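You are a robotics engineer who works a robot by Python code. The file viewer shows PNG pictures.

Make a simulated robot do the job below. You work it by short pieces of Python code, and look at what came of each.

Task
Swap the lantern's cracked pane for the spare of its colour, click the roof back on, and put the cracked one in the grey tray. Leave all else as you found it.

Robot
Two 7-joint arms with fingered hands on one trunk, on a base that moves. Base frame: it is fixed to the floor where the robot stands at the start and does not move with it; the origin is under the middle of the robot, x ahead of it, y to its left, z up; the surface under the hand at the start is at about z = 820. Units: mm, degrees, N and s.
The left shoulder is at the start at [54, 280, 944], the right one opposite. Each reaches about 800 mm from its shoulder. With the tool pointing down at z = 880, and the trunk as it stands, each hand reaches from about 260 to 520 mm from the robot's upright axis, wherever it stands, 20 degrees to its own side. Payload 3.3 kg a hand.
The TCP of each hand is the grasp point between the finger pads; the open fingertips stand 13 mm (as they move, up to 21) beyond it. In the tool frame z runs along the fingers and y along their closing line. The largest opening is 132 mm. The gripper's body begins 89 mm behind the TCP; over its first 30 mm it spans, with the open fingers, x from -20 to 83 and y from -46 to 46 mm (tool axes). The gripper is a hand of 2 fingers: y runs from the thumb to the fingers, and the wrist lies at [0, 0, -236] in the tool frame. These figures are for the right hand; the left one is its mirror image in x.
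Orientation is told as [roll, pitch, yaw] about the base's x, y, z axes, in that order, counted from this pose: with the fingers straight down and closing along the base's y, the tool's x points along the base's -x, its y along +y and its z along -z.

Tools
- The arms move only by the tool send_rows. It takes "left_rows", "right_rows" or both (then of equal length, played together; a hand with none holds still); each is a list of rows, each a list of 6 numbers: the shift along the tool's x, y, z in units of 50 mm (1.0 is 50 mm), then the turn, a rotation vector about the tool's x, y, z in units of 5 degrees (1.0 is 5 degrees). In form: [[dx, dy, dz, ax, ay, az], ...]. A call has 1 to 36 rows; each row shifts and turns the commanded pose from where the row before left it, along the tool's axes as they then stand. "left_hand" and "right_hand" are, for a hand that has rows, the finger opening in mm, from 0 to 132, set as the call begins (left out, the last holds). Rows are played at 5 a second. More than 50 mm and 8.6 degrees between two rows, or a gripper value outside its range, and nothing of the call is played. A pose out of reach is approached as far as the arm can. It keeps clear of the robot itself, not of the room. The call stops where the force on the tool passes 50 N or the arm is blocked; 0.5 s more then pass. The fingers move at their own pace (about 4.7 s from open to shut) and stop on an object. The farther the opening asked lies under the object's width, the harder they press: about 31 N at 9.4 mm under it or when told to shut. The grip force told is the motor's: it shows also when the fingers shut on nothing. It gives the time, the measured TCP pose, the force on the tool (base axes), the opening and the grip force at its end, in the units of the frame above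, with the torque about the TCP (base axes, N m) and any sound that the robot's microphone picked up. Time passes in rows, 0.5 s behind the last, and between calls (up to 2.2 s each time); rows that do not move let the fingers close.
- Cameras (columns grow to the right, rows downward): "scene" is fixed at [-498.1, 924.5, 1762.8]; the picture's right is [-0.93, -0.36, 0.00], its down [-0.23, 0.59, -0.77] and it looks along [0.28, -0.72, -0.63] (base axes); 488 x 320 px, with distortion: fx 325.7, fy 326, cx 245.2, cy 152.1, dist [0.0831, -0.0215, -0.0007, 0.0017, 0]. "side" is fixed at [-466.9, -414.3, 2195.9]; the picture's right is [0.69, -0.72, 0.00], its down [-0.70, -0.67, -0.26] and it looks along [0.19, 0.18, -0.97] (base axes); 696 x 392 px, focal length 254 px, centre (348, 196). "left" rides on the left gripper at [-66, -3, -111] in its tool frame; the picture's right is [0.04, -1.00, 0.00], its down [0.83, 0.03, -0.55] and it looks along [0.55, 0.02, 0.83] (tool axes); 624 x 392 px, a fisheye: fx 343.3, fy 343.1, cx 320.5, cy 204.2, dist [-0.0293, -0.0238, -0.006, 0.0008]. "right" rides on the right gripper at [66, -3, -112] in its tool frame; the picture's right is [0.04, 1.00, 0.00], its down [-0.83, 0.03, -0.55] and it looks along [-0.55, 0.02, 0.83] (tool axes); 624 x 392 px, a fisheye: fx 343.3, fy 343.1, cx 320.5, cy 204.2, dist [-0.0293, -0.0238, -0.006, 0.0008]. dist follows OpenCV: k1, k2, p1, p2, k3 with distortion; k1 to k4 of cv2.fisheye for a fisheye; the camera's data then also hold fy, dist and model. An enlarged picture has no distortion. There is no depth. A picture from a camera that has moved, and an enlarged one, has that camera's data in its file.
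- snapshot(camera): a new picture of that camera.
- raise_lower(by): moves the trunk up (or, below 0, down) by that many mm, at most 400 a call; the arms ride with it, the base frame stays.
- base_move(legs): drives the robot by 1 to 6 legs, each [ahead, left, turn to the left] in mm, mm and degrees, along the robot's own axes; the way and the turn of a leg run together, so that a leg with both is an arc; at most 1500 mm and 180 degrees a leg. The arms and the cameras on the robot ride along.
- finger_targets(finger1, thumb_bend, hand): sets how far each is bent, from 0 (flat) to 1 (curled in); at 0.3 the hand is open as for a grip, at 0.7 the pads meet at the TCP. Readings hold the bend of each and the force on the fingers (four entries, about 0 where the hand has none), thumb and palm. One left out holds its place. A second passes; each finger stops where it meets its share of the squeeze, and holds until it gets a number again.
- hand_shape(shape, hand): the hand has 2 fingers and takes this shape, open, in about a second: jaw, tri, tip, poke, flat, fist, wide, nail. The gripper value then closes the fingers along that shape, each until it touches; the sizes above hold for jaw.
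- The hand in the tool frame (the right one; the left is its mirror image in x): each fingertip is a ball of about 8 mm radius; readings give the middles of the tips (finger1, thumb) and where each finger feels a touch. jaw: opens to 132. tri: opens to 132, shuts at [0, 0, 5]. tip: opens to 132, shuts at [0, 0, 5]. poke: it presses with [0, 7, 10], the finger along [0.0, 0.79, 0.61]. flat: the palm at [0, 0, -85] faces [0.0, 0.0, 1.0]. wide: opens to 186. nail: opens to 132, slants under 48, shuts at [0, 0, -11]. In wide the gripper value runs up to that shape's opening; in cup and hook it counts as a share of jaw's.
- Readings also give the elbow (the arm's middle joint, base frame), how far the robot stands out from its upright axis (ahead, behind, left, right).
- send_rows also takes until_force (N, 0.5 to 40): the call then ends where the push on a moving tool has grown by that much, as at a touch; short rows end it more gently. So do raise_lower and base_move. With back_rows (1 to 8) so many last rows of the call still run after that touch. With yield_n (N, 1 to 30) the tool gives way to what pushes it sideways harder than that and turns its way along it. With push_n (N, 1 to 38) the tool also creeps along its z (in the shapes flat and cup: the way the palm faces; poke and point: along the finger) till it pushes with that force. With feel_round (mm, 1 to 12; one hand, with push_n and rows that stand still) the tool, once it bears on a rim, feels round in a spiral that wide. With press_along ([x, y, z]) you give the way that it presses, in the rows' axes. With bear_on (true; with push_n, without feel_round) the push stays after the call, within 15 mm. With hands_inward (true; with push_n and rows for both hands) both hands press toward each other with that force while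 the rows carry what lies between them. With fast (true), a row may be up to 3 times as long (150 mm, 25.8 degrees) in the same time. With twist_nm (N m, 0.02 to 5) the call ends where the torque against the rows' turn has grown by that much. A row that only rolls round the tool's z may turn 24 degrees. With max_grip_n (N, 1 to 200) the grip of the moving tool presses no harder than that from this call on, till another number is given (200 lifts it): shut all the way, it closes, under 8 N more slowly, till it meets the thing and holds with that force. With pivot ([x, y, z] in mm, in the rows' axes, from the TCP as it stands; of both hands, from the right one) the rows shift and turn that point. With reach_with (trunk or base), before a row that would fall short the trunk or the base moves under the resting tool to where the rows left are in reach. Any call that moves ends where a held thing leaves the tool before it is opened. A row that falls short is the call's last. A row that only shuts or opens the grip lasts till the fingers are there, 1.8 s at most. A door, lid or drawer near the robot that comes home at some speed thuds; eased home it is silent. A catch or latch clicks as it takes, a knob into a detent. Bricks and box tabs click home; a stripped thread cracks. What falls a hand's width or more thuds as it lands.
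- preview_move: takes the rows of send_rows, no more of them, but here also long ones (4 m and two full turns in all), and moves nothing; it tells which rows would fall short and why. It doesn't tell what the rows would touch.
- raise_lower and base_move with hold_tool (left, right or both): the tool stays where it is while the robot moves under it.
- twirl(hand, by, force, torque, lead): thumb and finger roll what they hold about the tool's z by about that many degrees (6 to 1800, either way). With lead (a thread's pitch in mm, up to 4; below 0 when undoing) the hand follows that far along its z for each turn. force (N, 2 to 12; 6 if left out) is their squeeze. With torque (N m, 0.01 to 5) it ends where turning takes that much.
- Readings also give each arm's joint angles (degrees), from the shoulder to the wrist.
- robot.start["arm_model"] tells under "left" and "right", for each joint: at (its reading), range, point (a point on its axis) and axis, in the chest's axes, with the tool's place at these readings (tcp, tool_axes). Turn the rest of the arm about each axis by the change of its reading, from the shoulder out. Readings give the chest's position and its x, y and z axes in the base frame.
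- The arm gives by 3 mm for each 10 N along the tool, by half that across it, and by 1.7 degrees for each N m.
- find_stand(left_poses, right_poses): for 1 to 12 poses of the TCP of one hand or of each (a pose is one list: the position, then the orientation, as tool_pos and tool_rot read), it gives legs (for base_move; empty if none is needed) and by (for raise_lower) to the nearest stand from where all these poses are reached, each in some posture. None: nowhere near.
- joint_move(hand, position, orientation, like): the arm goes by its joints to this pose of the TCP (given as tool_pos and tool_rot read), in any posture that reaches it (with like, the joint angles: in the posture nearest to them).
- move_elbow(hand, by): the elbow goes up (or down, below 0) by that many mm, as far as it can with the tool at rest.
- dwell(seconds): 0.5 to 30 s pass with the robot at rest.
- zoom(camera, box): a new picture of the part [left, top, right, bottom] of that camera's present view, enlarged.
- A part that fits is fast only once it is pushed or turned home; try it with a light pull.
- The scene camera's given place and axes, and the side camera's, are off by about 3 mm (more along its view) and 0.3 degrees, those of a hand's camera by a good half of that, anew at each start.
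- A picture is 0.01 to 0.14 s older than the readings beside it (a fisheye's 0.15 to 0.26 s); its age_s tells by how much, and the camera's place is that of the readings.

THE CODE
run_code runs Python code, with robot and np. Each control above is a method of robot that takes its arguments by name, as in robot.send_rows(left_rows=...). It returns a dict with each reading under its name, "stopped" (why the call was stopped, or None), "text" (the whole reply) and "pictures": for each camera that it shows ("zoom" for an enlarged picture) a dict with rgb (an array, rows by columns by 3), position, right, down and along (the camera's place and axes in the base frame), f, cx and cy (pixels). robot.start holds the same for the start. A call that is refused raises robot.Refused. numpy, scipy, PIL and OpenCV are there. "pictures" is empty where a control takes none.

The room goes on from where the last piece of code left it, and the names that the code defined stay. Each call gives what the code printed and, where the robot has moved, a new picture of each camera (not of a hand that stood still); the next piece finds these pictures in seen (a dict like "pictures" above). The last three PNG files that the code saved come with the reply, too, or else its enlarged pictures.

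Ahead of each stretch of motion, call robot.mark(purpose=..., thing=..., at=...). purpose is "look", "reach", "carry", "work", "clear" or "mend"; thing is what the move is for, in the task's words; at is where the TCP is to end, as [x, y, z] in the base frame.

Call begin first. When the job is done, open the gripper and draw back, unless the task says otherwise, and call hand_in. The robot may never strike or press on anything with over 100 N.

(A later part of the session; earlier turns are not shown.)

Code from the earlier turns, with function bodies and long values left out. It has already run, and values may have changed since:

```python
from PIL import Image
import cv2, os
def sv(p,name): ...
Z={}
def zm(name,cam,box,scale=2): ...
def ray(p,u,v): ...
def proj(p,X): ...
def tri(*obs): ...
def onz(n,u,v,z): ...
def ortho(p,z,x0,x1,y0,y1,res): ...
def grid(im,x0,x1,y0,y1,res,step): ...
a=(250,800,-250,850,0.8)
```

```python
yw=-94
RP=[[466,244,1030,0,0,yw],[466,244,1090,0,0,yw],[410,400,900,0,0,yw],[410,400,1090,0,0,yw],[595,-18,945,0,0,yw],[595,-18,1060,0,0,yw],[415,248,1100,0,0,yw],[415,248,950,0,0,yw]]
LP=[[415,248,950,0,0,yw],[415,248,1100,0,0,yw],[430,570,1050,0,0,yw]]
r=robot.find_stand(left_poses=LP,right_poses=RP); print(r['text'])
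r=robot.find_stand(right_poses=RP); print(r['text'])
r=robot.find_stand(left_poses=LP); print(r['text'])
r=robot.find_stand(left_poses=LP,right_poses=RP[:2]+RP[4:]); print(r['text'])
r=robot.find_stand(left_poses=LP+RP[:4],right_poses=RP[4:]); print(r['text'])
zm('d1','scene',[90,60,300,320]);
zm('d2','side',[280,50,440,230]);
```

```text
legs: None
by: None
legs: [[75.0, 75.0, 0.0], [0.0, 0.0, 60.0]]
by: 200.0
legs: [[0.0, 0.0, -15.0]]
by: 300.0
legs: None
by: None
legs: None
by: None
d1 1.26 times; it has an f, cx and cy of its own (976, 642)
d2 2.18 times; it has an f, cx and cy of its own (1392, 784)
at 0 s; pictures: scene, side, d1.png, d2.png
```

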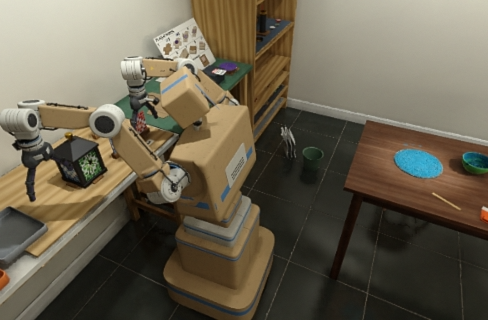

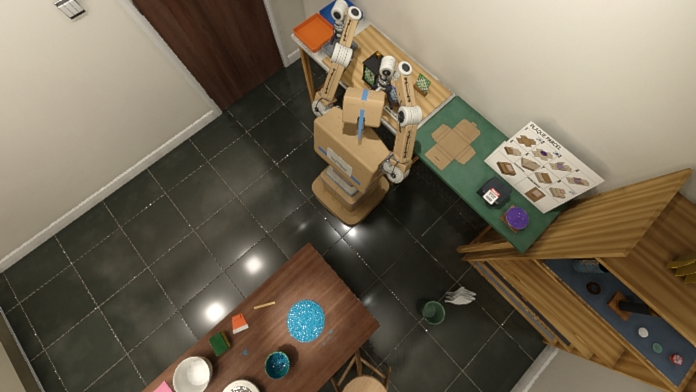

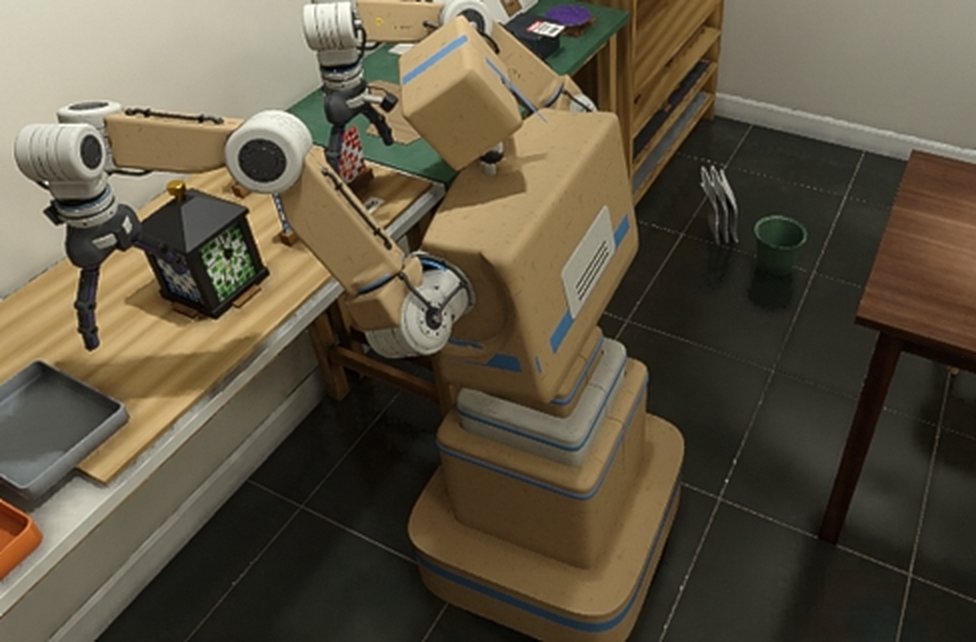

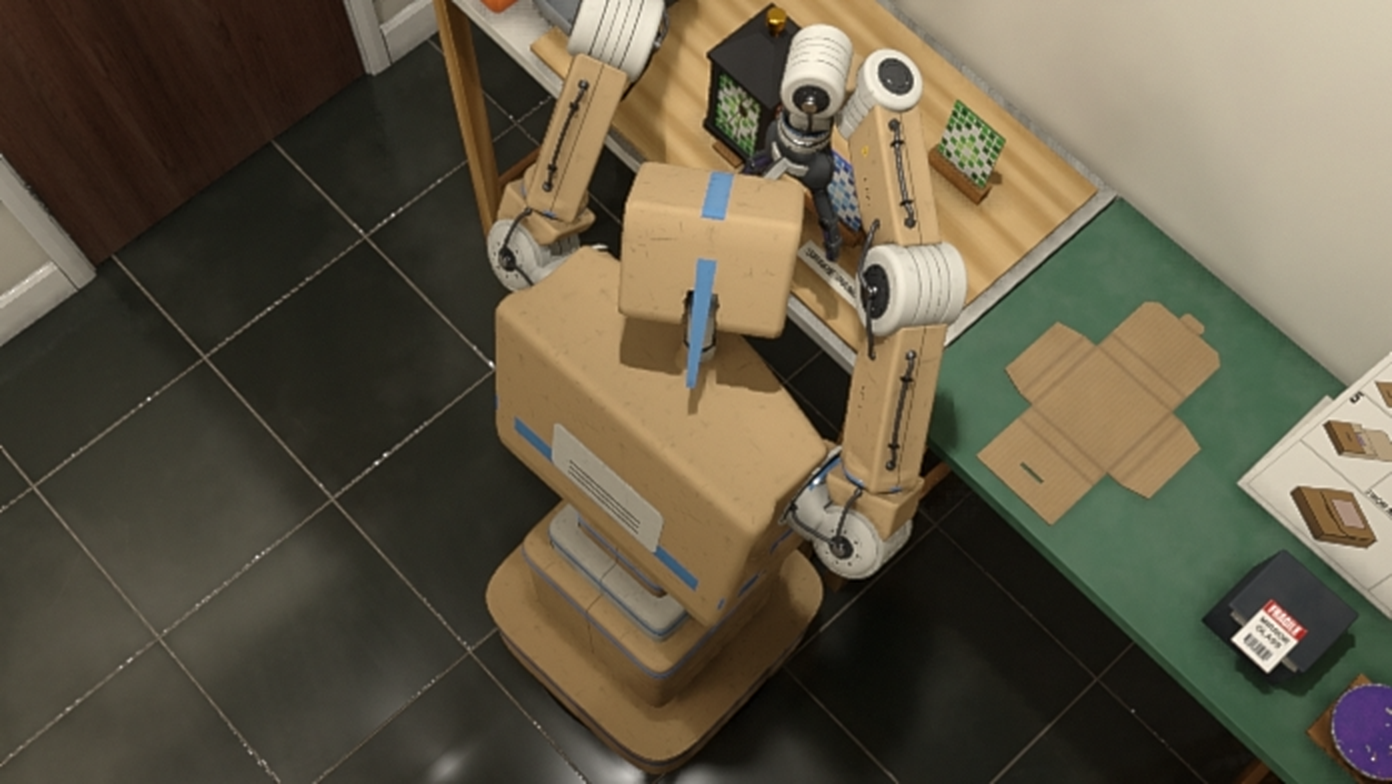

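```python
from scipy.spatial.transform import Rotation as Rot
from scipy.optimize import least_squares
AM=robot.start['arm_model']
R0=np.diag([-1.,1,-1])
def rpy2R(r): return Rot.from_euler('xyz',r,degrees=True).as_matrix()@R0
def R2rpy(R): return Rot.from_matrix(R@R0.T).as_euler('xyz',degrees=True)
def rodr(a,t):
    K=np.array([[0,-a[2],a[1]],[a[2],0,-a[0]],[-a[1],a[0],0]]); return np.eye(3)+np.sin(t)*K+(1-np.cos(t))*K@K
MM={h:dict(at=np.array(AM[h]['at']),P=np.array(AM[h]['point']),A=np.array([np.array(a)/np.linalg.norm(a) for a in AM[h]['axis']]),tcp=np.array(AM[h]['tcp']),T=np.array(AM[h]['tool_axes']).T,rng=np.array(AM[h]['range'])) for h in AM}
def fk(h,q,pts=False):
    m=MM[h]; R=np.eye(3); t=np.zeros(3); P=[]
    for i in range(7):
        P.append(R@m['P'][i]+t)
        Ri=rodr(m['A'][i],np.radians(q[i]-m['at'][i])); ti=m['P'][i]-Ri@m['P'][i]
        t=R@ti+t; R=R@Ri
    if pts: return R@m['tcp']+t,R@m['T'],np.array(P)
    return R@m['tcp']+t,R@m['T']
def ik(h,p,R,q0,cp,cR,margin=3,w=0.02):
    pl=cR.T@(np.array(p)-cp); Rl=cR.T@R; m=MM[h]
    lo=m['rng'][:,0]+margin; hi=m['rng'][:,1]-margin
    q0=np.clip(q0,lo+.01,hi-.01)
    def f(q):
        a,b=fk(h,q); return np.r_[a-pl,Rot.from_matrix(b@Rl.T).as_rotvec()*300,w*(q-q0)]
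    s=least_squares(f,q0,bounds=(lo,hi),max_nfev=60)
    return s.x,np.linalg.norm(s.fun[:6])
cp=np.array(robot.start['chest position']); cR=np.array(robot.start['chest axes']).T
for h in ['left','right']:
    a,b=fk(h,robot.start[h+'_joint angles']); print(cR@a+cp,R2rpy(cR@b))
    print(fk(h,np.zeros(7),True))
# base footprint
print([onz('d2',u,v,120) for u,v in [(487,595),(655,765),(822,595)]])
print([onz('d1',u,v,120) for u,v in [(410,530),(612,622),(682,445)]])
print(tri(('d1',410,530),('d2',487,595)),tri(('d1',612,622),('d2',487,595)),tri(('d1',682,445),('d2',655,765)))
```

```text
[ 359.97614389  432.79384283 1011.40671773] [ 0.04767158 -0.17489961  0.0123024 ]
(array([  19.21190103,  279.86610831, -795.50800017]), array([[-4.92006440e-04,  9.99995617e-01,  3.83652067e-03],
       [ 9.99955230e-01,  4.55121898e-04,  1.56892868e-03],
       [ 1.56704745e-03,  3.86890705e-03, -9.99951114e-01]]), array([[  16.2       ,  212.7       ,    0.8       ],
       [  16.2543383 ,  278.69998759,    0.93669521],
       [  16.53264038,  278.85607361,  -86.46506785],
       [  45.56478702,  279.19799999, -290.15882707],
       [  17.96993023,  279.47898919, -488.34960618],
       [  18.2437212 ,  279.62566814, -559.1653779 ],
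       [  18.46947568,  279.65140794, -614.15708975]]))
[ 274.96761493   49.22465016 1010.5249193 ] [ 0.19041945 -0.07042868 -0.06995937]
(array([  19.1757736 , -280.40186522, -796.17656174]), array([[-1.14584884e-04,  1.00000680e+00,  3.65831225e-03],
       [ 1.00002103e+00,  1.33413969e-04,  1.48354350e-03],
       [ 1.47611734e-03,  3.69813944e-03, -1.00002585e+00]]), array([[ 1.63000000e+01, -2.15700000e+02,  2.00000000e-01],
       [ 1.63403276e+01, -2.81699981e+02,  9.58202027e-02],
       [ 1.66554799e+01, -2.81534067e+02, -8.71826603e+01],
       [ 4.56771901e+01, -2.81231480e+02, -2.90945411e+02],
       [ 1.80806549e+01, -2.80892675e+02, -4.89042601e+02],
       [ 1.83589526e+01, -2.80722703e+02, -5.59848206e+02],
       [ 1.85190478e+01, -2.80660728e+02, -6.14840846e+02]]))
[array([-214.2,  254. ,  120. ]), array([-229.2, -214.7,  120. ]), array([ 239.6, -220.6,  120. ])]
[array([266.9, 182.4, 120. ]), array([-218.1,  207.7,  120. ]), array([-220.3, -247.5,  120. ])]
(array([-66.4, 255.1, 408.3]), [199.5, 199.5]) (array([-225. ,  234.2,  180.6]), [3.4, 3.4]) (array([-230.5, -218.4,  160.8]), [3.3, 3.3])
at 0 s; pictures: none, as the robot has not moved
```

```python
import time
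def ikm(h,pl,Rl,q0):
    m=MM[h]; lo=m['rng'][:,0]; hi=m['rng'][:,1]; mid=(lo+hi)/2; half=(hi-lo)/2
    q=np.clip(np.array(q0,float),lo+1,hi-1)
    for it in range(80):
        # analytic jacobian
        R=np.eye(3); t=np.zeros(3); P=[];A=[]
        for i in range(7):
            P.append(R@m['P'][i]+t); A.append(R@m['A'][i])
            Ri=rodr(m['A'][i],np.radians(q[i]-m['at'][i])); t=R@(m['P'][i]-Ri@m['P'][i])+t; R=R@Ri
        p=R@m['tcp']+t; T=R@m['T']; P=np.array(P);A=np.array(A)
        J=np.r_[np.cross(A,p-P).T,300*A.T]*np.pi/180
        e=np.r_[pl-p,300*cv2.Rodrigues(Rl@T.T)[0].ravel()]
        Jp=J.T@np.linalg.inv(J@J.T+0.05*np.eye(6))
        g=(np.exp(-(q-lo)/12)-np.exp(-(hi-q)/12))*25
        dq=Jp@e+(np.eye(7)-np.linalg.pinv(J)@J)@g
        s=np.abs(dq).max()
        if s>12: dq*=12/s
        q=np.clip(q+dq,lo,hi)
        if s<0.05: break
    return q,np.linalg.norm(e),np.minimum(q-lo,hi-q).min()
t0=time.time()
qR=np.array(robot.start['right_joint angles']); qL=np.array(robot.start['left_joint angles'])
for h,q0,yaw in [('right',[120,10,-110,60,20,90,-70],-90),('left',[120,10,110,60,-20,90,120],-90),('left',[120,10,110,60,-20,90,-60],90)]:
  for dz in [-150,-300]:
    print(h,yaw,'dz',dz)
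    sg=1 if h=='left' else -1
    ys=[sg*y for y in [300,200,100,50,0,-50,-100,-150]]
    print('   ',ys)
    for x in [300,350,400,450,500,550]:
        row=[]
        for y in ys:
            q,e,mg=ikm(h,np.array([x,y,dz]),rpy2R([0,0,yaw]),q0)
            row.append('%4d'%mg if e<2 else '   x')
            if x==350 and y==0: qq=q
        print(x,' '.join(row))
    print(qq.round())
print(time.time()-t0)
```

```text
right -90 dz -150
    [-300, -200, -100, -50, 0, 50, 100, 150]
300    x    x   11   14   11    1    x    x
350    x    x    5    9    6    x    x    x
400    x    x    1    5    1    x    x    x
450    x    x    x    x    x    x    x    x
500    x    x    x    x    x    x    x    x
550    x    x    x    x    x    x    x    x
[ 141.  -16. -129.   85.  -35.   53. -160.]
right -90 dz -300
    [-300, -200, -100, -50, 0, 50, 100, 150]
300    x    0   11   13    7    x    x    x
350    x    x    4    7    4    x    x    x
400    x    x    x    2    0    x    x    x
450    x    x    x    x    x    x    x    x
500    x    x    x    x    x    x    x    x
550    x    x    x    x    x    x    x    x
[ 117.  -18. -129.   85.  -44.   30. -164.]
left -90 dz -150
    [300, 200, 100, 50, 0, -50, -100, -150]
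300    x    x    x    x    x    x    x    x
350    x    x    x    x    x    x    x    x
400    x    x    x    x    x    x    x    x
450    x    x    x    x    x    x    x    x
500    x    x    x    x    x    x    x    x
550    x    x    x    x    x    x    x    x
[170. -23. 147. 120.  58.  26. 172.]
left -90 dz -300
    [300, 200, 100, 50, 0, -50, -100, -150]
300    x    x    x    x    x    x    x    x
350    x    x    x    x    x    x    x    x
400    x    x    x    x    x    x    x    x
450    x    x    x    x    x    x    x    x
500    x    x    x    x    x    x    x    x
550    x    x    x    x    x    x    x    x
[144. -23. 147. 126.  40.   9. 172.]
left 90 dz -150
    [300, 200, 100, 50, 0, -50, -100, -150]
300    x    x    x    x    x    x    x    x
350    x    x    x    x    x    x    x    x
400    1    x    x    x    x    x    x    x
450    7    x    x    x    x    x    x    x
500    3    x    x    x    x    x    x    x
550    x    x    x    x    x    x    x    x
[152. -23. 147.  97.  75.  31.  68.]
left 90 dz -300
    [300, 200, 100, 50, 0, -50, -100, -150]
300    x    x    x    x    x    x    x    x
350    x    x    x    x    x    x    x    x
400    0    x    x    x    x    x    x    x
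450    3    x    x    x    x    x    x    x
500   11    1    1    x    x    x    x    x
550    x    x    x    x    x    x    x    x
[133. -23. 147. 111.  54.  10.  57.]
4.352923631668091
at 0 s; pictures: none, as the robot has not moved
```

```python
np.set_printoptions(suppress=True,precision=2,linewidth=150)
print(fk('right',[141,-16,-129,85,-35,53,-160],True))
print(fk('right',[90,0,0,60,0,30,0],True))
print(fk('right',[0,60,0,60,0,30,0],True))
print(fk('right',[90,0,-90,60,0,30,0],True))
print(fk('right',[90,0,-90,60,60,60,0],True))
```

```text
(array([ 349.53,   -1.35, -151.63]), array([[-0.01,  1.  , -0.01],
       [ 1.  ,  0.01,  0.  ],
       [ 0.  , -0.01, -1.  ]]), array([[  16.3 , -215.7 ,    0.2 ],
       [  16.3 , -281.7 ,    0.11],
       [  68.85, -257.71,   65.53],
       [ 201.65, -180.58,  202.56],
       [ 298.43,  -22.41,  127.59],
       [ 351.09,   -2.4 ,   84.69],
       [ 350.76,   -2.13,   29.7 ]]))
(array([ 464.65, -282.31,  485.  ]), array([[-0., -1., -0.],
       [ 1., -0., -0.],
       [ 0., -0.,  1.]]), array([[  16.3 , -215.7 ,    0.2 ],
       [  16.32, -281.7 ,    0.11],
       [ 103.6 , -281.65,    0.43],
       [ 307.36, -281.67,   29.45],
       [ 430.31, -281.85,  187.21],
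       [ 465.47, -281.88,  248.67],
       [ 465.31, -281.99,  303.66]]))
(array([ 500.51, -671.01, -223.82]), array([[ 0.  , -0.  ,  1.  ],
       [ 0.5 ,  0.87,  0.  ],
       [-0.87,  0.5 ,  0.  ]]), array([[  16.3 , -215.7 ,    0.2 ],
       [  16.34, -281.7 ,    0.1 ],
       [  16.52, -357.2 ,  -43.69],
       [  45.22, -533.6 , -145.77],
       [ 202.78, -640.43, -207.15],
       [ 264.18, -671.  , -224.71],
       [ 319.17, -671.03, -224.51]]))
(array([466.34, 201.65,   2.53]), array([[ 0., -1., -0.],
       [ 0., -0.,  1.],
       [-1., -0.,  0.]]), array([[  16.3 , -215.7 ,    0.2 ],
       [  16.32, -281.7 ,    0.11],
       [ 103.6 , -281.65,    0.43],
       [ 307.46, -253.34,    1.26],
       [ 430.96,  -96.01,    1.93],
       [ 466.33,  -34.68,    2.1 ],
       [ 466.37,   20.31,    2.22]]))
(array([300.33,  87.89, 165.42]), array([[ 0.43, -0.65, -0.63],
       [ 0.75, -0.12,  0.65],
       [-0.5 , -0.75,  0.43]]), array([[  16.3 , -215.7 ,    0.2 ],
       [  16.32, -281.7 ,    0.11],
       [ 103.6 , -281.65,    0.43],
       [ 307.46, -253.34,    1.26],
       [ 430.96,  -96.01,    1.93],
       [ 448.43,  -65.39,   63.34],
       [ 413.98,  -29.73,   87.12]]))
at 0 s; pictures: none, as the robot has not moved
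```

```python
seeds=[[120,30,-100,70,-50,40,0],[140,0,-130,70,0,80,0],[60,40,-60,80,-70,0,0],[130,-10,130,80,40,50,0],[90,70,-90,80,-60,0,0]]
for yaw in [90,-90]:
  for dz in [-100,-200,-300,-400]:
    print('right',yaw,'dz',dz)
    ys=[-400,-300,-200,-100,0,100,150]
    print('   ',ys)
    for x in [300,350,400,450,500,550]:
        row=[]
        for y in ys:
            best=(-1,None)
            for s in seeds[:3]:
                s=list(s); s[6]=0 if yaw==90 else -150
                q,e,mg=ikm('right',np.array([x,y,dz]),rpy2R([0,0,yaw]),s)
                if e<2 and mg>best[0]: best=(mg,q)
            row.append('%4d'%best[0] if best[1] is not None else '   x')
            if x==350 and y==0: qq=best[1]
            if x==450 and y==-300: qq2=best[1]
        print(x,' '.join(row))
    print(qq,qq2)
```

```text
right 90 dz -100
    [-400, -300, -200, -100, 0, 100, 150]
300    x   10   19   25   12    x    x
350    2   11   19   24    7    x    x
400    3   11   17   19    0    x    x
450    x    6   10    7    x    x    x
500    x    x    x    x    x    x    x
550    x    x    x    x    x    x    x
[ 141.69  -15.58 -120.68   75.83  -55.21   58.94    6.26] [ 135.52   15.36 -140.61   70.31  -74.76   52.24  -48.25]
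right 90 dz -200
    [-400, -300, -200, -100, 0, 100, 150]
300    4   14   17   28   11    x    x
350    7   15   22   26    9    x    x
400    9   15   21   23    3    x    x
450    9   14   18   17    x    x    x
500    1    9   10    x    x    x    x
550    x    x    x    x    x    x    x
[ 126.05  -13.81 -116.37   82.71  -58.41   39.16    9.31] [ 123.67   24.1  -131.63   80.86  -69.13   34.21  -38.28]
right 90 dz -300
    [-400, -300, -200, -100, 0, 100, 150]
300   10   16   18   26    9    x    x
350   13   18   23   25    8    x    x
400   14   18   22   23    4    x    x
450   15   18   20   18    x    x    x
500   14   16   17    4    x    x    x
550    x    x    x    x    x    x    x
[ 108.57  -14.63 -116.48   80.62  -61.76   22.84    6.7 ] [ 108.37   27.18 -126.25   80.66  -65.39   20.54  -37.32]
right 90 dz -400
    [-400, -300, -200, -100, 0, 100, 150]
300   19   20   23   23    8    x    x
350   20   22   23   23    6    x    x
400   21   22   23   22    1    x    x
450   21   22   22   16    x    x    x
500   14   21   18    x    x    x    x
550    x    x    x    x    x    x    x
[  89.05  -16.1  -116.44   68.58  -65.22    8.62   -3.26] [  91.34   26.16 -120.8    70.99  -61.74   10.68  -42.84]
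right -90 dz -100
    [-400, -300, -200, -100, 0, 100, 150]
300    x    x    x    9   11    x    x
350    x    x    x    5    6    x    x
400    x    x    x    2    1    x    x
450    x    x    x    x    x    x    x
500    x    x    x    x    x    x    x
550    x    x    x    x    x    x    x
[ 147.96  -16.81 -131.45   80.83  -30.57   62.66 -158.32] None
right -90 dz -200
    [-400, -300, -200, -100, 0, 100, 150]
300    x    x    0   12   10    x    x
350    x    x    x    5    6    x    x
400    x    x    x    1    1    x    x
450    x    x    x    x    x    x    x
500    x    x    x    x    x    x    x
550    x    x    x    x    x    x    x
[ 133.52  -16.58 -127.34   86.42  -39.59   44.34 -160.73] None
right -90 dz -300
    [-400, -300, -200, -100, 0, 100, 150]
300    x    x    0   11    7    x    x
350    x    x    x    4    4    x    x
400    x    x    x    x    0    x    x
450    x    x    x    x    x    x    x
500    x    x    x    x    x    x    x
550    x    x    x    x    x    x    x
[ 116.77  -18.36 -128.48   84.48  -44.5    29.56 -163.9 ] None
right -90 dz -400
    [-400, -300, -200, -100, 0, 100, 150]
300    x    x    x    5    4    x    x
350    x    x    x    0    1    x    x
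400    x    x    x    x    x    x    x
450    x    x    x    x    x    x    x
500    x    x    x    x    x    x    x
550    x    x    x    x    x    x    x
[  99.58  -21.66 -134.68   74.83  -44.5    20.25 -168.77] None
at 0 s; pictures: none, as the robot has not moved
```

```python
print('grey RL',tri(('d1',570,434),('d2',552,525)),'grey RR',tri(('d1',622,345),('d2',650,630)))
print('tan RL',tri(('d1',575,492),('d2',527,535)),'tan RR',tri(('d1',645,368),('d2',660,665)))
print([onz('d1',458,395,z) for z in (560,600,640)],[onz('d1',438,432,z) for z in (480,520,560)])
def toRobot(p,st):
    c,s=np.cos(np.radians(st[2])),np.sin(np.radians(st[2])); Rz=np.array([[c,-s,0],[s,c,0],[0,0,1]])
    return Rz.T@(np.array(p[:3],float)-[st[0],st[1],st[3]]),Rz.T@rpy2R(p[3:])
yw=86
RP=[[466,244,1030,0,0,yw],[466,244,1090,0,0,yw],[520,95,1070,0,0,yw],[520,95,905,0,0,yw],[605,-18,945,0,0,yw],[605,-18,1080,0,0,yw],[415,248,1100,0,0,yw],[415,248,950,0,0,yw]]
def lean(yaw,a): return list(R2rpy(Rot.from_rotvec(np.radians(a)*np.array([np.cos(np.radians(yaw-90)),np.sin(np.radians(yaw-90)),0])).as_matrix()@rpy2R([0,0,yaw])))
print(lean(86,-25),rpy2R(lean(86,-25)))
LP=[[415,248,950]+lean(86,-25),[415,248,1100]+lean(86,-25)]
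for st in [(70,260,10,1300),(90,260,10,1300),(90,230,15,1300),(70,220,20,1300),(100,300,0,1300),(110,300,-4,1300),(90,230,15,1350),(90,250,12,1330)]:
    out=[]
    for h,PP in (('right',RP),('left',LP)):
        for p in PP:
            pl,Rl=toRobot(p,st); q,e,mg=ikm(h,pl,Rl,[110,0,-118,80,-60,25,0])
            out.append('%d'%mg if e<2 else 'x%d'%e)
        out.append('|')
    print(st,' '.join(out))
```

```text
grey RL (array([-111. ,  120.7,  565.3]), [6.9, 6.9]) grey RR (array([-125.7, -108.4,  568.4]), [10.3, 10.3])
tan RL (array([-135.1,  168.7,  470.1]), [3.6, 3.6]) tan RR (array([-150.8, -144.8,  478.6]), [2.0, 2.0])
[array([127.5, 112.4, 560. ]), array([106.7, 139.4, 600. ]), array([ 85.9, 166.4, 640. ])] [array([160. , 150.5, 480. ]), array([139.4, 174.7, 520. ]), array([118.9, 198.8, 560. ])]
[np.float64(6.3611093629270335e-15), np.float64(24.999999999999996), np.float64(86.0)] [[-0.06 -1.   -0.03]
 [-0.9   0.07 -0.42]
 [ 0.42  0.   -0.91]]
(70, 260, 10, 1300) 22 22 19 22 18 11 23 21 | 20 22 |
(90, 260, 10, 1300) 23 23 19 23 19 12 23 20 | 21 23 |
(90, 230, 15, 1300) 23 23 19 23 19 12 23 20 | 21 23 |
(70, 220, 20, 1300) 24 24 18 22 18 10 26 24 | 13 16 |
(100, 300, 0, 1300) 18 18 20 23 18 10 20 17 | 26 27 |
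(110, 300, -4, 1300) 14 14 21 23 16 7 17 14 | 30 32 |
(90, 230, 15, 1350) 23 23 20 24 22 14 22 20 | 20 22 |
(90, 250, 12, 1330) 23 23 20 23 20 13 23 20 | 20 22 |
at 0 s; pictures: none, as the robot has not moved
```

```python
zm('e1','scene',[100,170,230,310]);
zm('e2','right',[100,0,420,120]);
zm('e3','left',[350,100,600,300]);
```

```text
e1 2.33 times; it has an f, cx and cy of its own (976, 642)
e2 1.39 times; it has an f, cx and cy of its own (1248, 1248)
e3 1.63 times; it has an f, cx and cy of its own (1248, 1248)
at 0 s; pictures: e1.png, e2.png, e3.png
```

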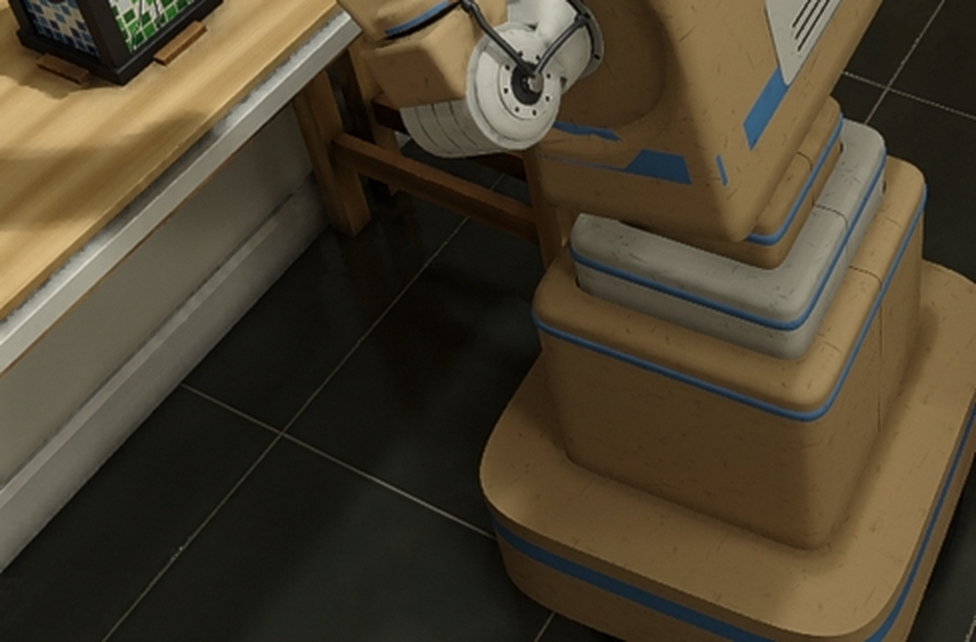

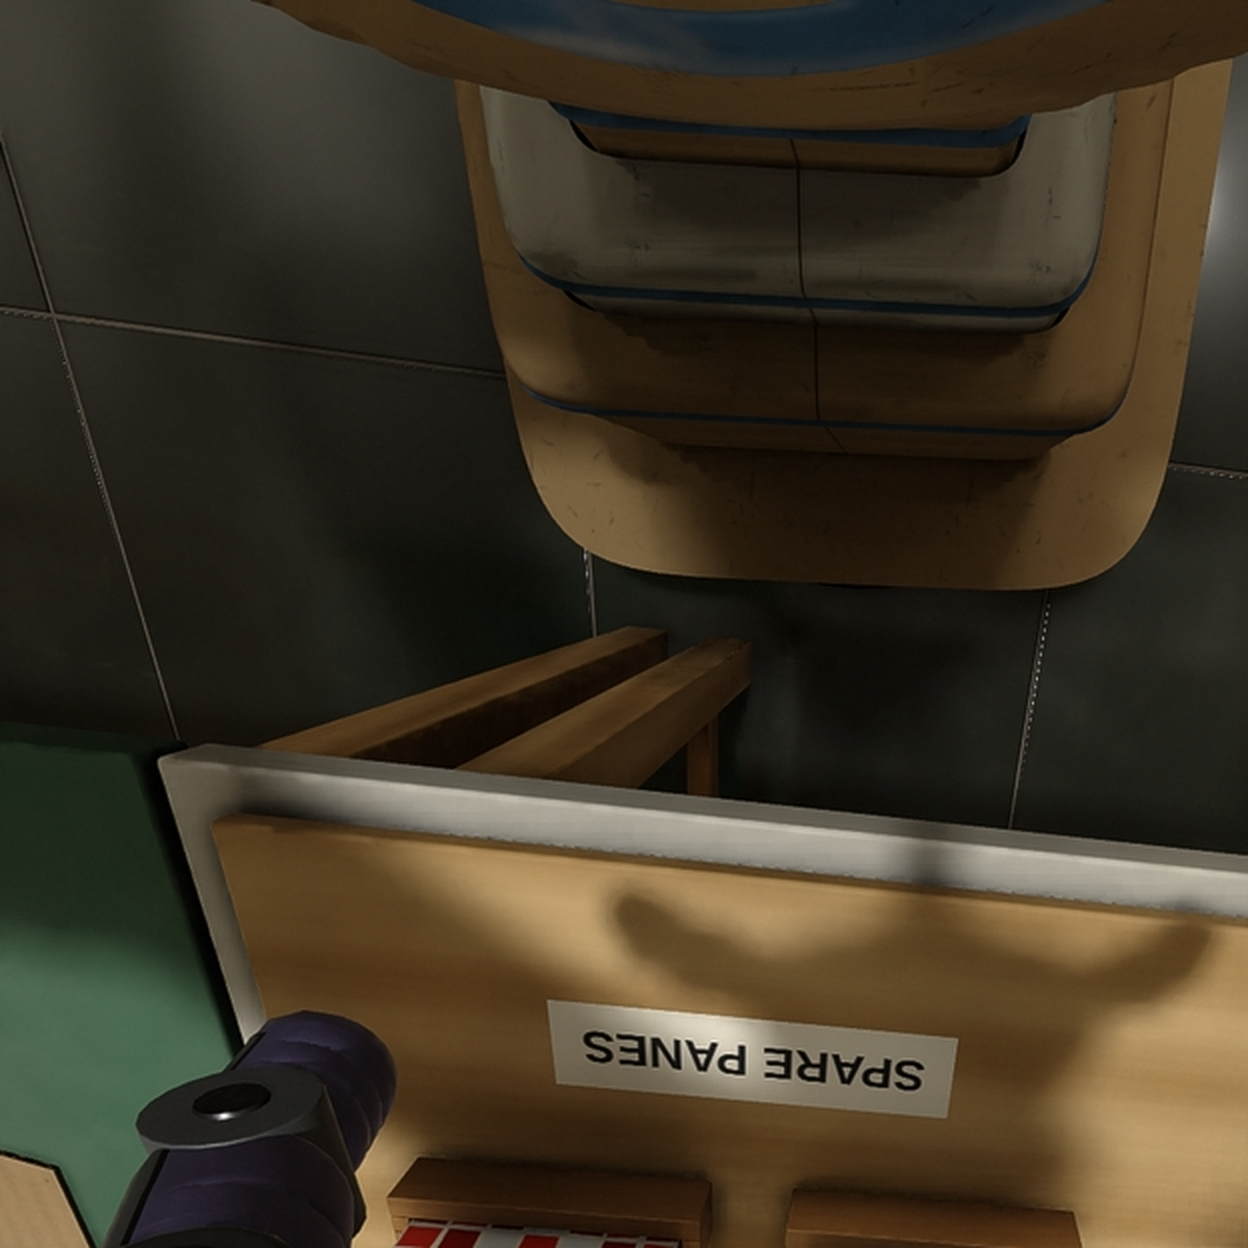

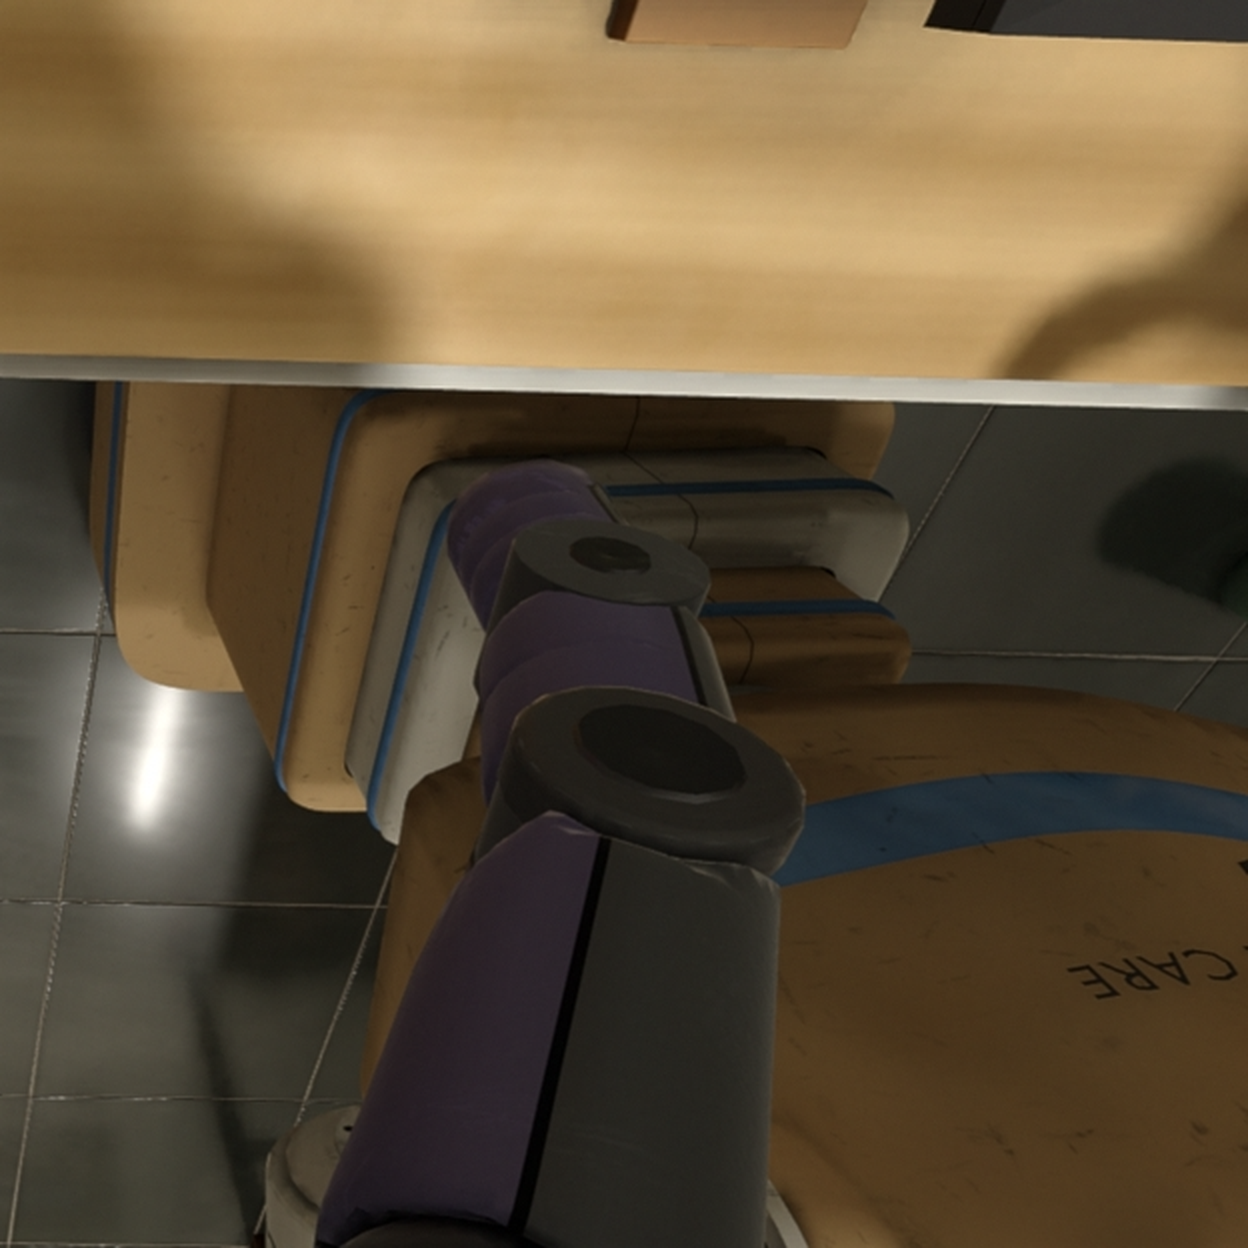

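```python
print('leg foot',onz('e2',750,643,0),onz('e2',715,638,0))
print('base front',onz('e2',850,585,160),onz('e2',580,550,160),onz('e2',525,450,160),onz('e2',1165,480,160))
zm('f1','right',[205,305,310,392]);
zm('f2','side',[405,68,440,100]);
zm('f3','scene',[100,135,130,165]);
```

```text
leg foot [ 312.2 -117.4    0. ] [ 309.1 -153.1    0. ]
base front [251.   -5.7 160. ] [ 234.9 -233.7  160. ] [ 168.5 -267.7  160. ] [167.3 251.2 160. ]
f1 4.92 times; it has an f, cx and cy of its own (1248, 1248)
f2 12.25 times; it has an f, cx and cy of its own (1392, 784)
f3 10.79 times; it has an f, cx and cy of its own (976, 642)
at 0 s; pictures: f1.png, f2.png, f3.png
```

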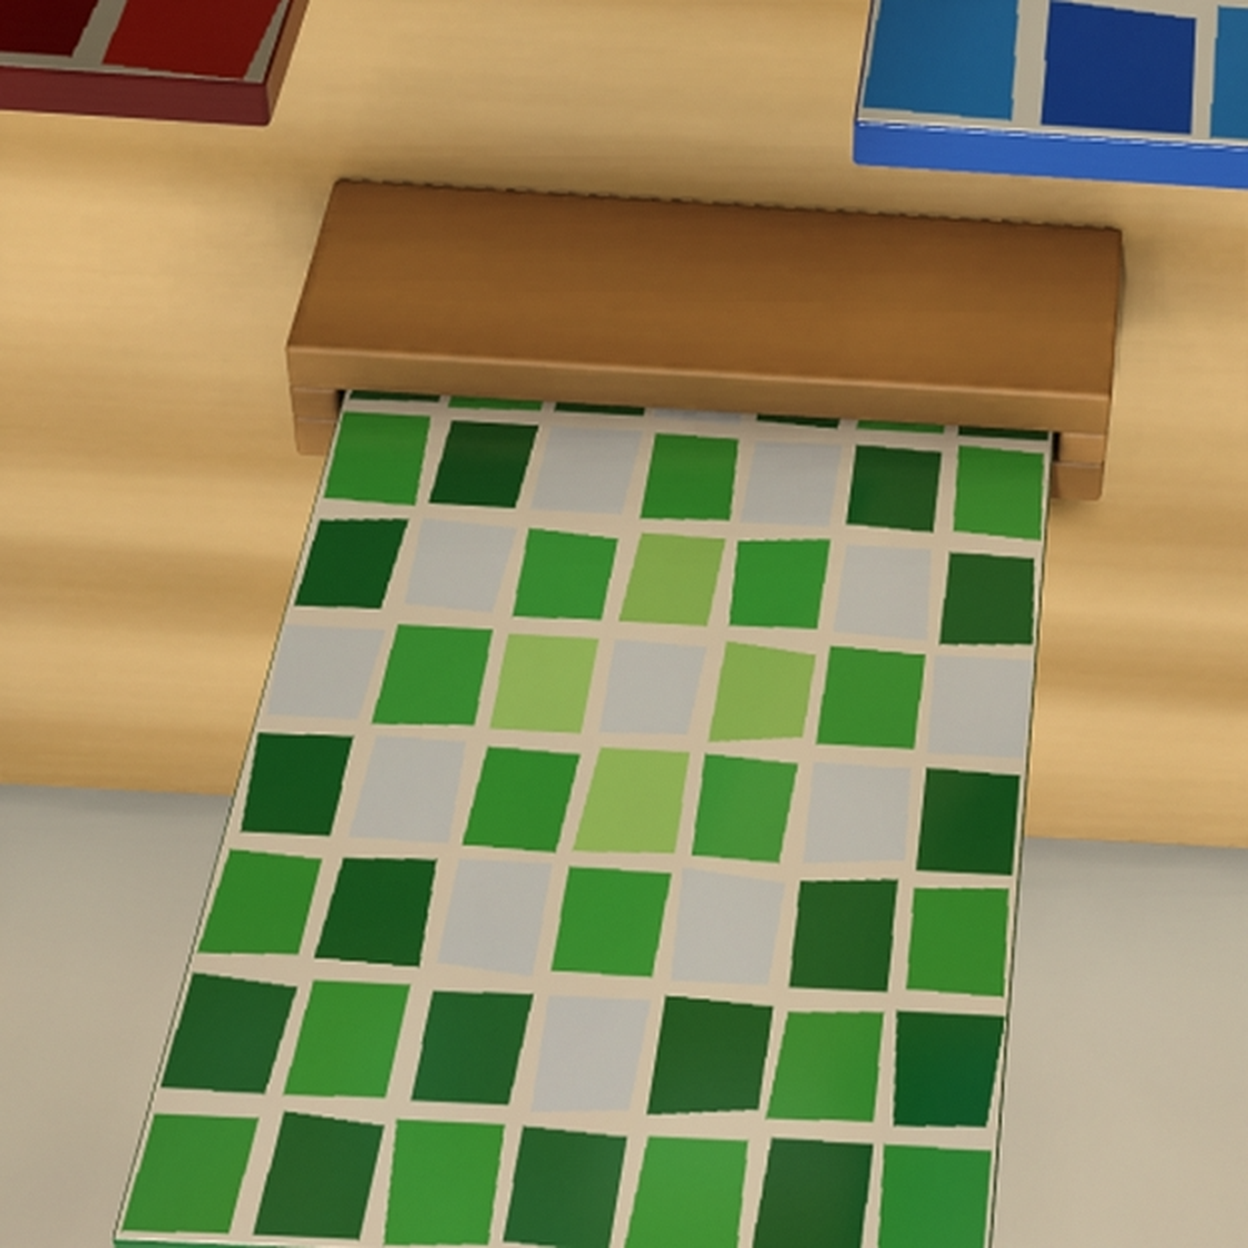

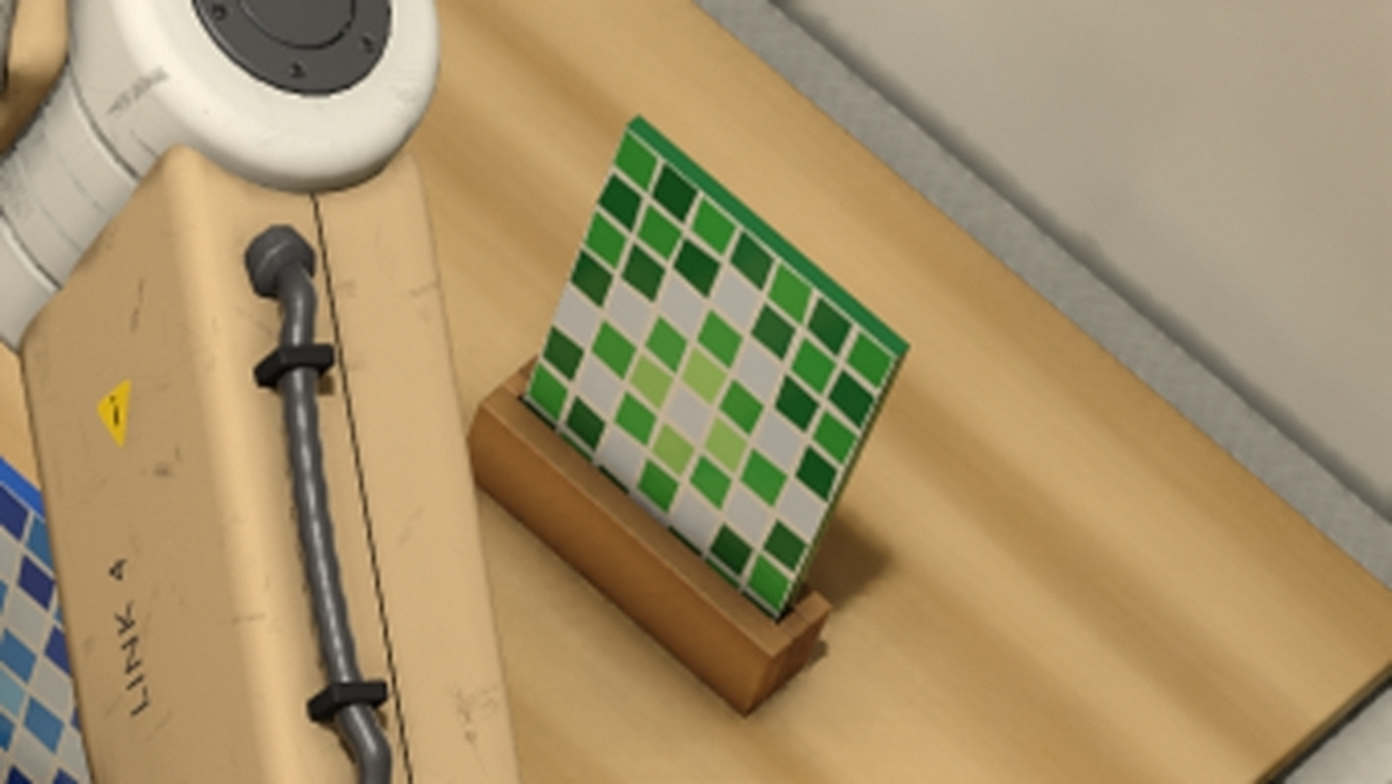

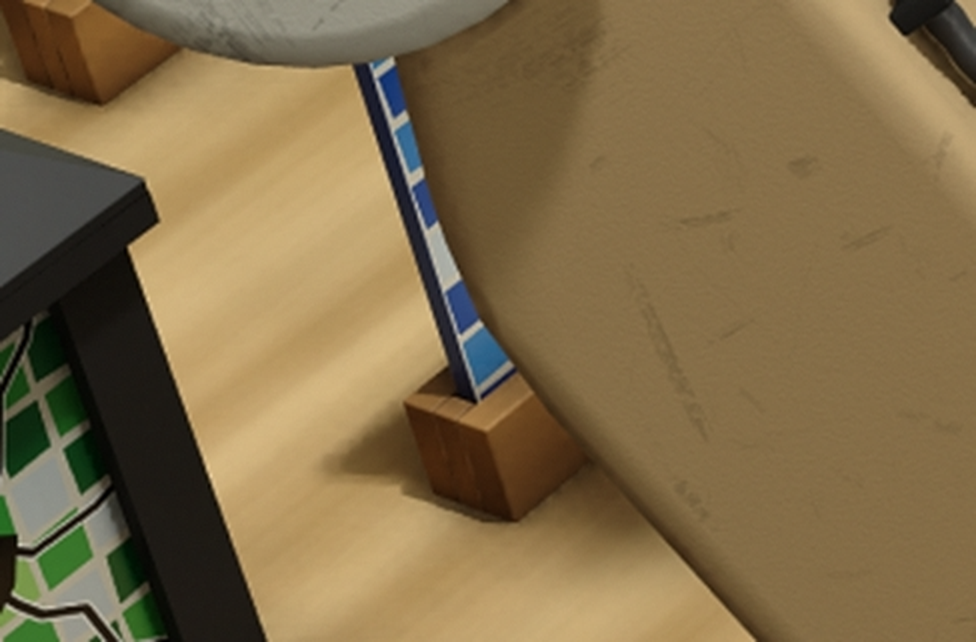

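```python
def show(r,hs=('left','right')):
    print('stopped',r['stopped'],'t',r['time_s'])
    for h in hs:
        print(h,r[h+'_tool_pos'],r[h+'_tool_rot'],'F',r[h+'_contact_force'],'T',r[h+'_wrist_torque'],'w',r[h+'_gripper_width'],'gf',r[h+'_finger_force'],'q',r[h+'_joint angles'])
robot.mark(purpose='reach',thing="lantern's roof",at=[279,50,1389])
r=robot.raise_lower(by=380); print(r['text'])
```

```text
time_s: 5.0
left_tool_pos: [365.9, 434.9, 1387.5]
left_tool_rot: [0.1, -0.2, 0.0]
left_contact_force: [0.2, -0.7, -0.3]
left_wrist_torque: [0.01, -0.05, 0.02]
left_gripper_width: 131.9
left_finger_force: 0.1
left_shape: jaw
left_bend: [0.3, 0.3]
left_finger forces: [0.0, 0.1, 0.0, 0.0, 0.0, 0.0]
left_fingertips: [[-0.3, 74.7, 5.1], [0.2, -74.7, 5.1]]
left_joint angles: [144.8, -3.2, 139.9, 56.9, -77.3, 114.9, 160.9]
left_elbow: [208.9, 281.0, 1553.2]
right_tool_pos: [251.1, 50.4, 1414.3]
right_tool_rot: [0.1, -5.5, -0.1]
right_contact_force: [0.7, -0.6, 0.7]
right_wrist_torque: [0.0, 0.03, -0.02]
right_gripper_width: 132.1
right_finger_force: 0.1
right_shape: jaw
right_bend: [0.3, 0.3]
right_finger forces: [0.0, 0.1, 0.0, 0.0, 0.0, 0.0]
right_fingertips: [[-0.4, 74.0, 5.1], [0.1, -74.2, 5.3]]
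right_joint angles: [156.8, -18.6, -124.8, 50.0, 59.4, 106.1, -155.4]
right_elbow: [142.2, -164.9, 1566.2]
trunk travel left (down, up): [-608.0, 153.0]
robot x, y, heading: [-0.3, 1.4, 0.2]
stands out: [456.0, 280.0, 518.0, 344.0]
chest position: [4.7, 2.7, 1325.5]
chest axes: [[1.0, 0.0, -0.0073], [0.0, 1.0, -0.0016], [0.0073, 0.0016, 1.0]]
the right hand was carried 28.0 mm aside
at 5 s; pictures: scene, right, left, side
```

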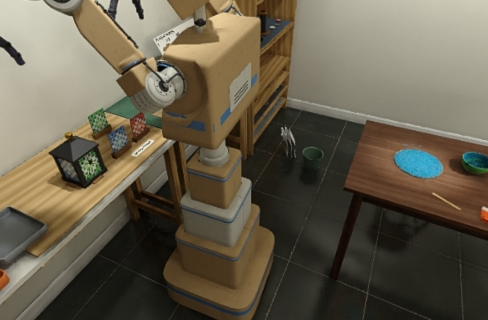

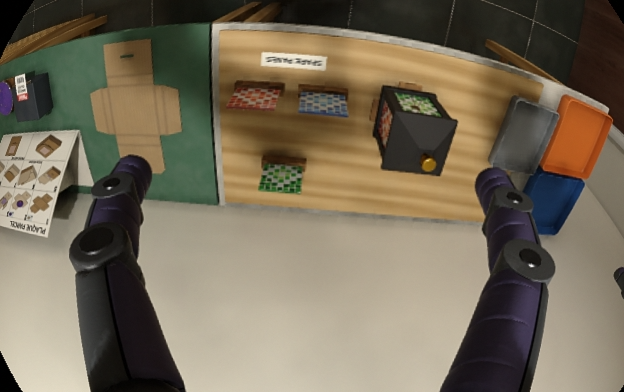

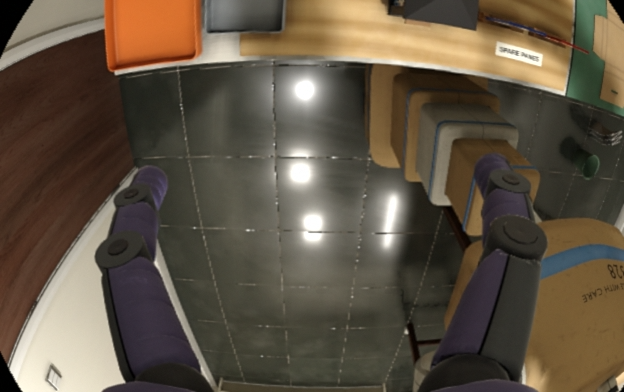

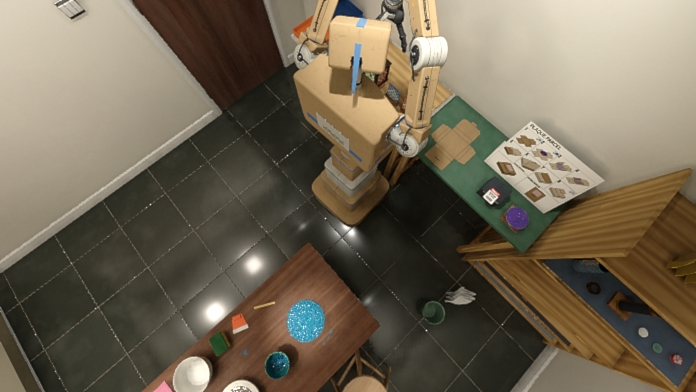

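```python
zm('g1','scene',[45,102,160,192],3);
zm('g2','right',[355,72,470,187]);
zm('g3','right',[220,70,355,205]);
```

```text
g1 3.59 times; it has an f, cx and cy of its own (1464, 963)
g2 4.55 times; it has an f, cx and cy of its own (1248, 1248)
g3 4.21 times; it has an f, cx and cy of its own (1248, 1248)
at 5 s; pictures: g1.png, g2.png, g3.png
```

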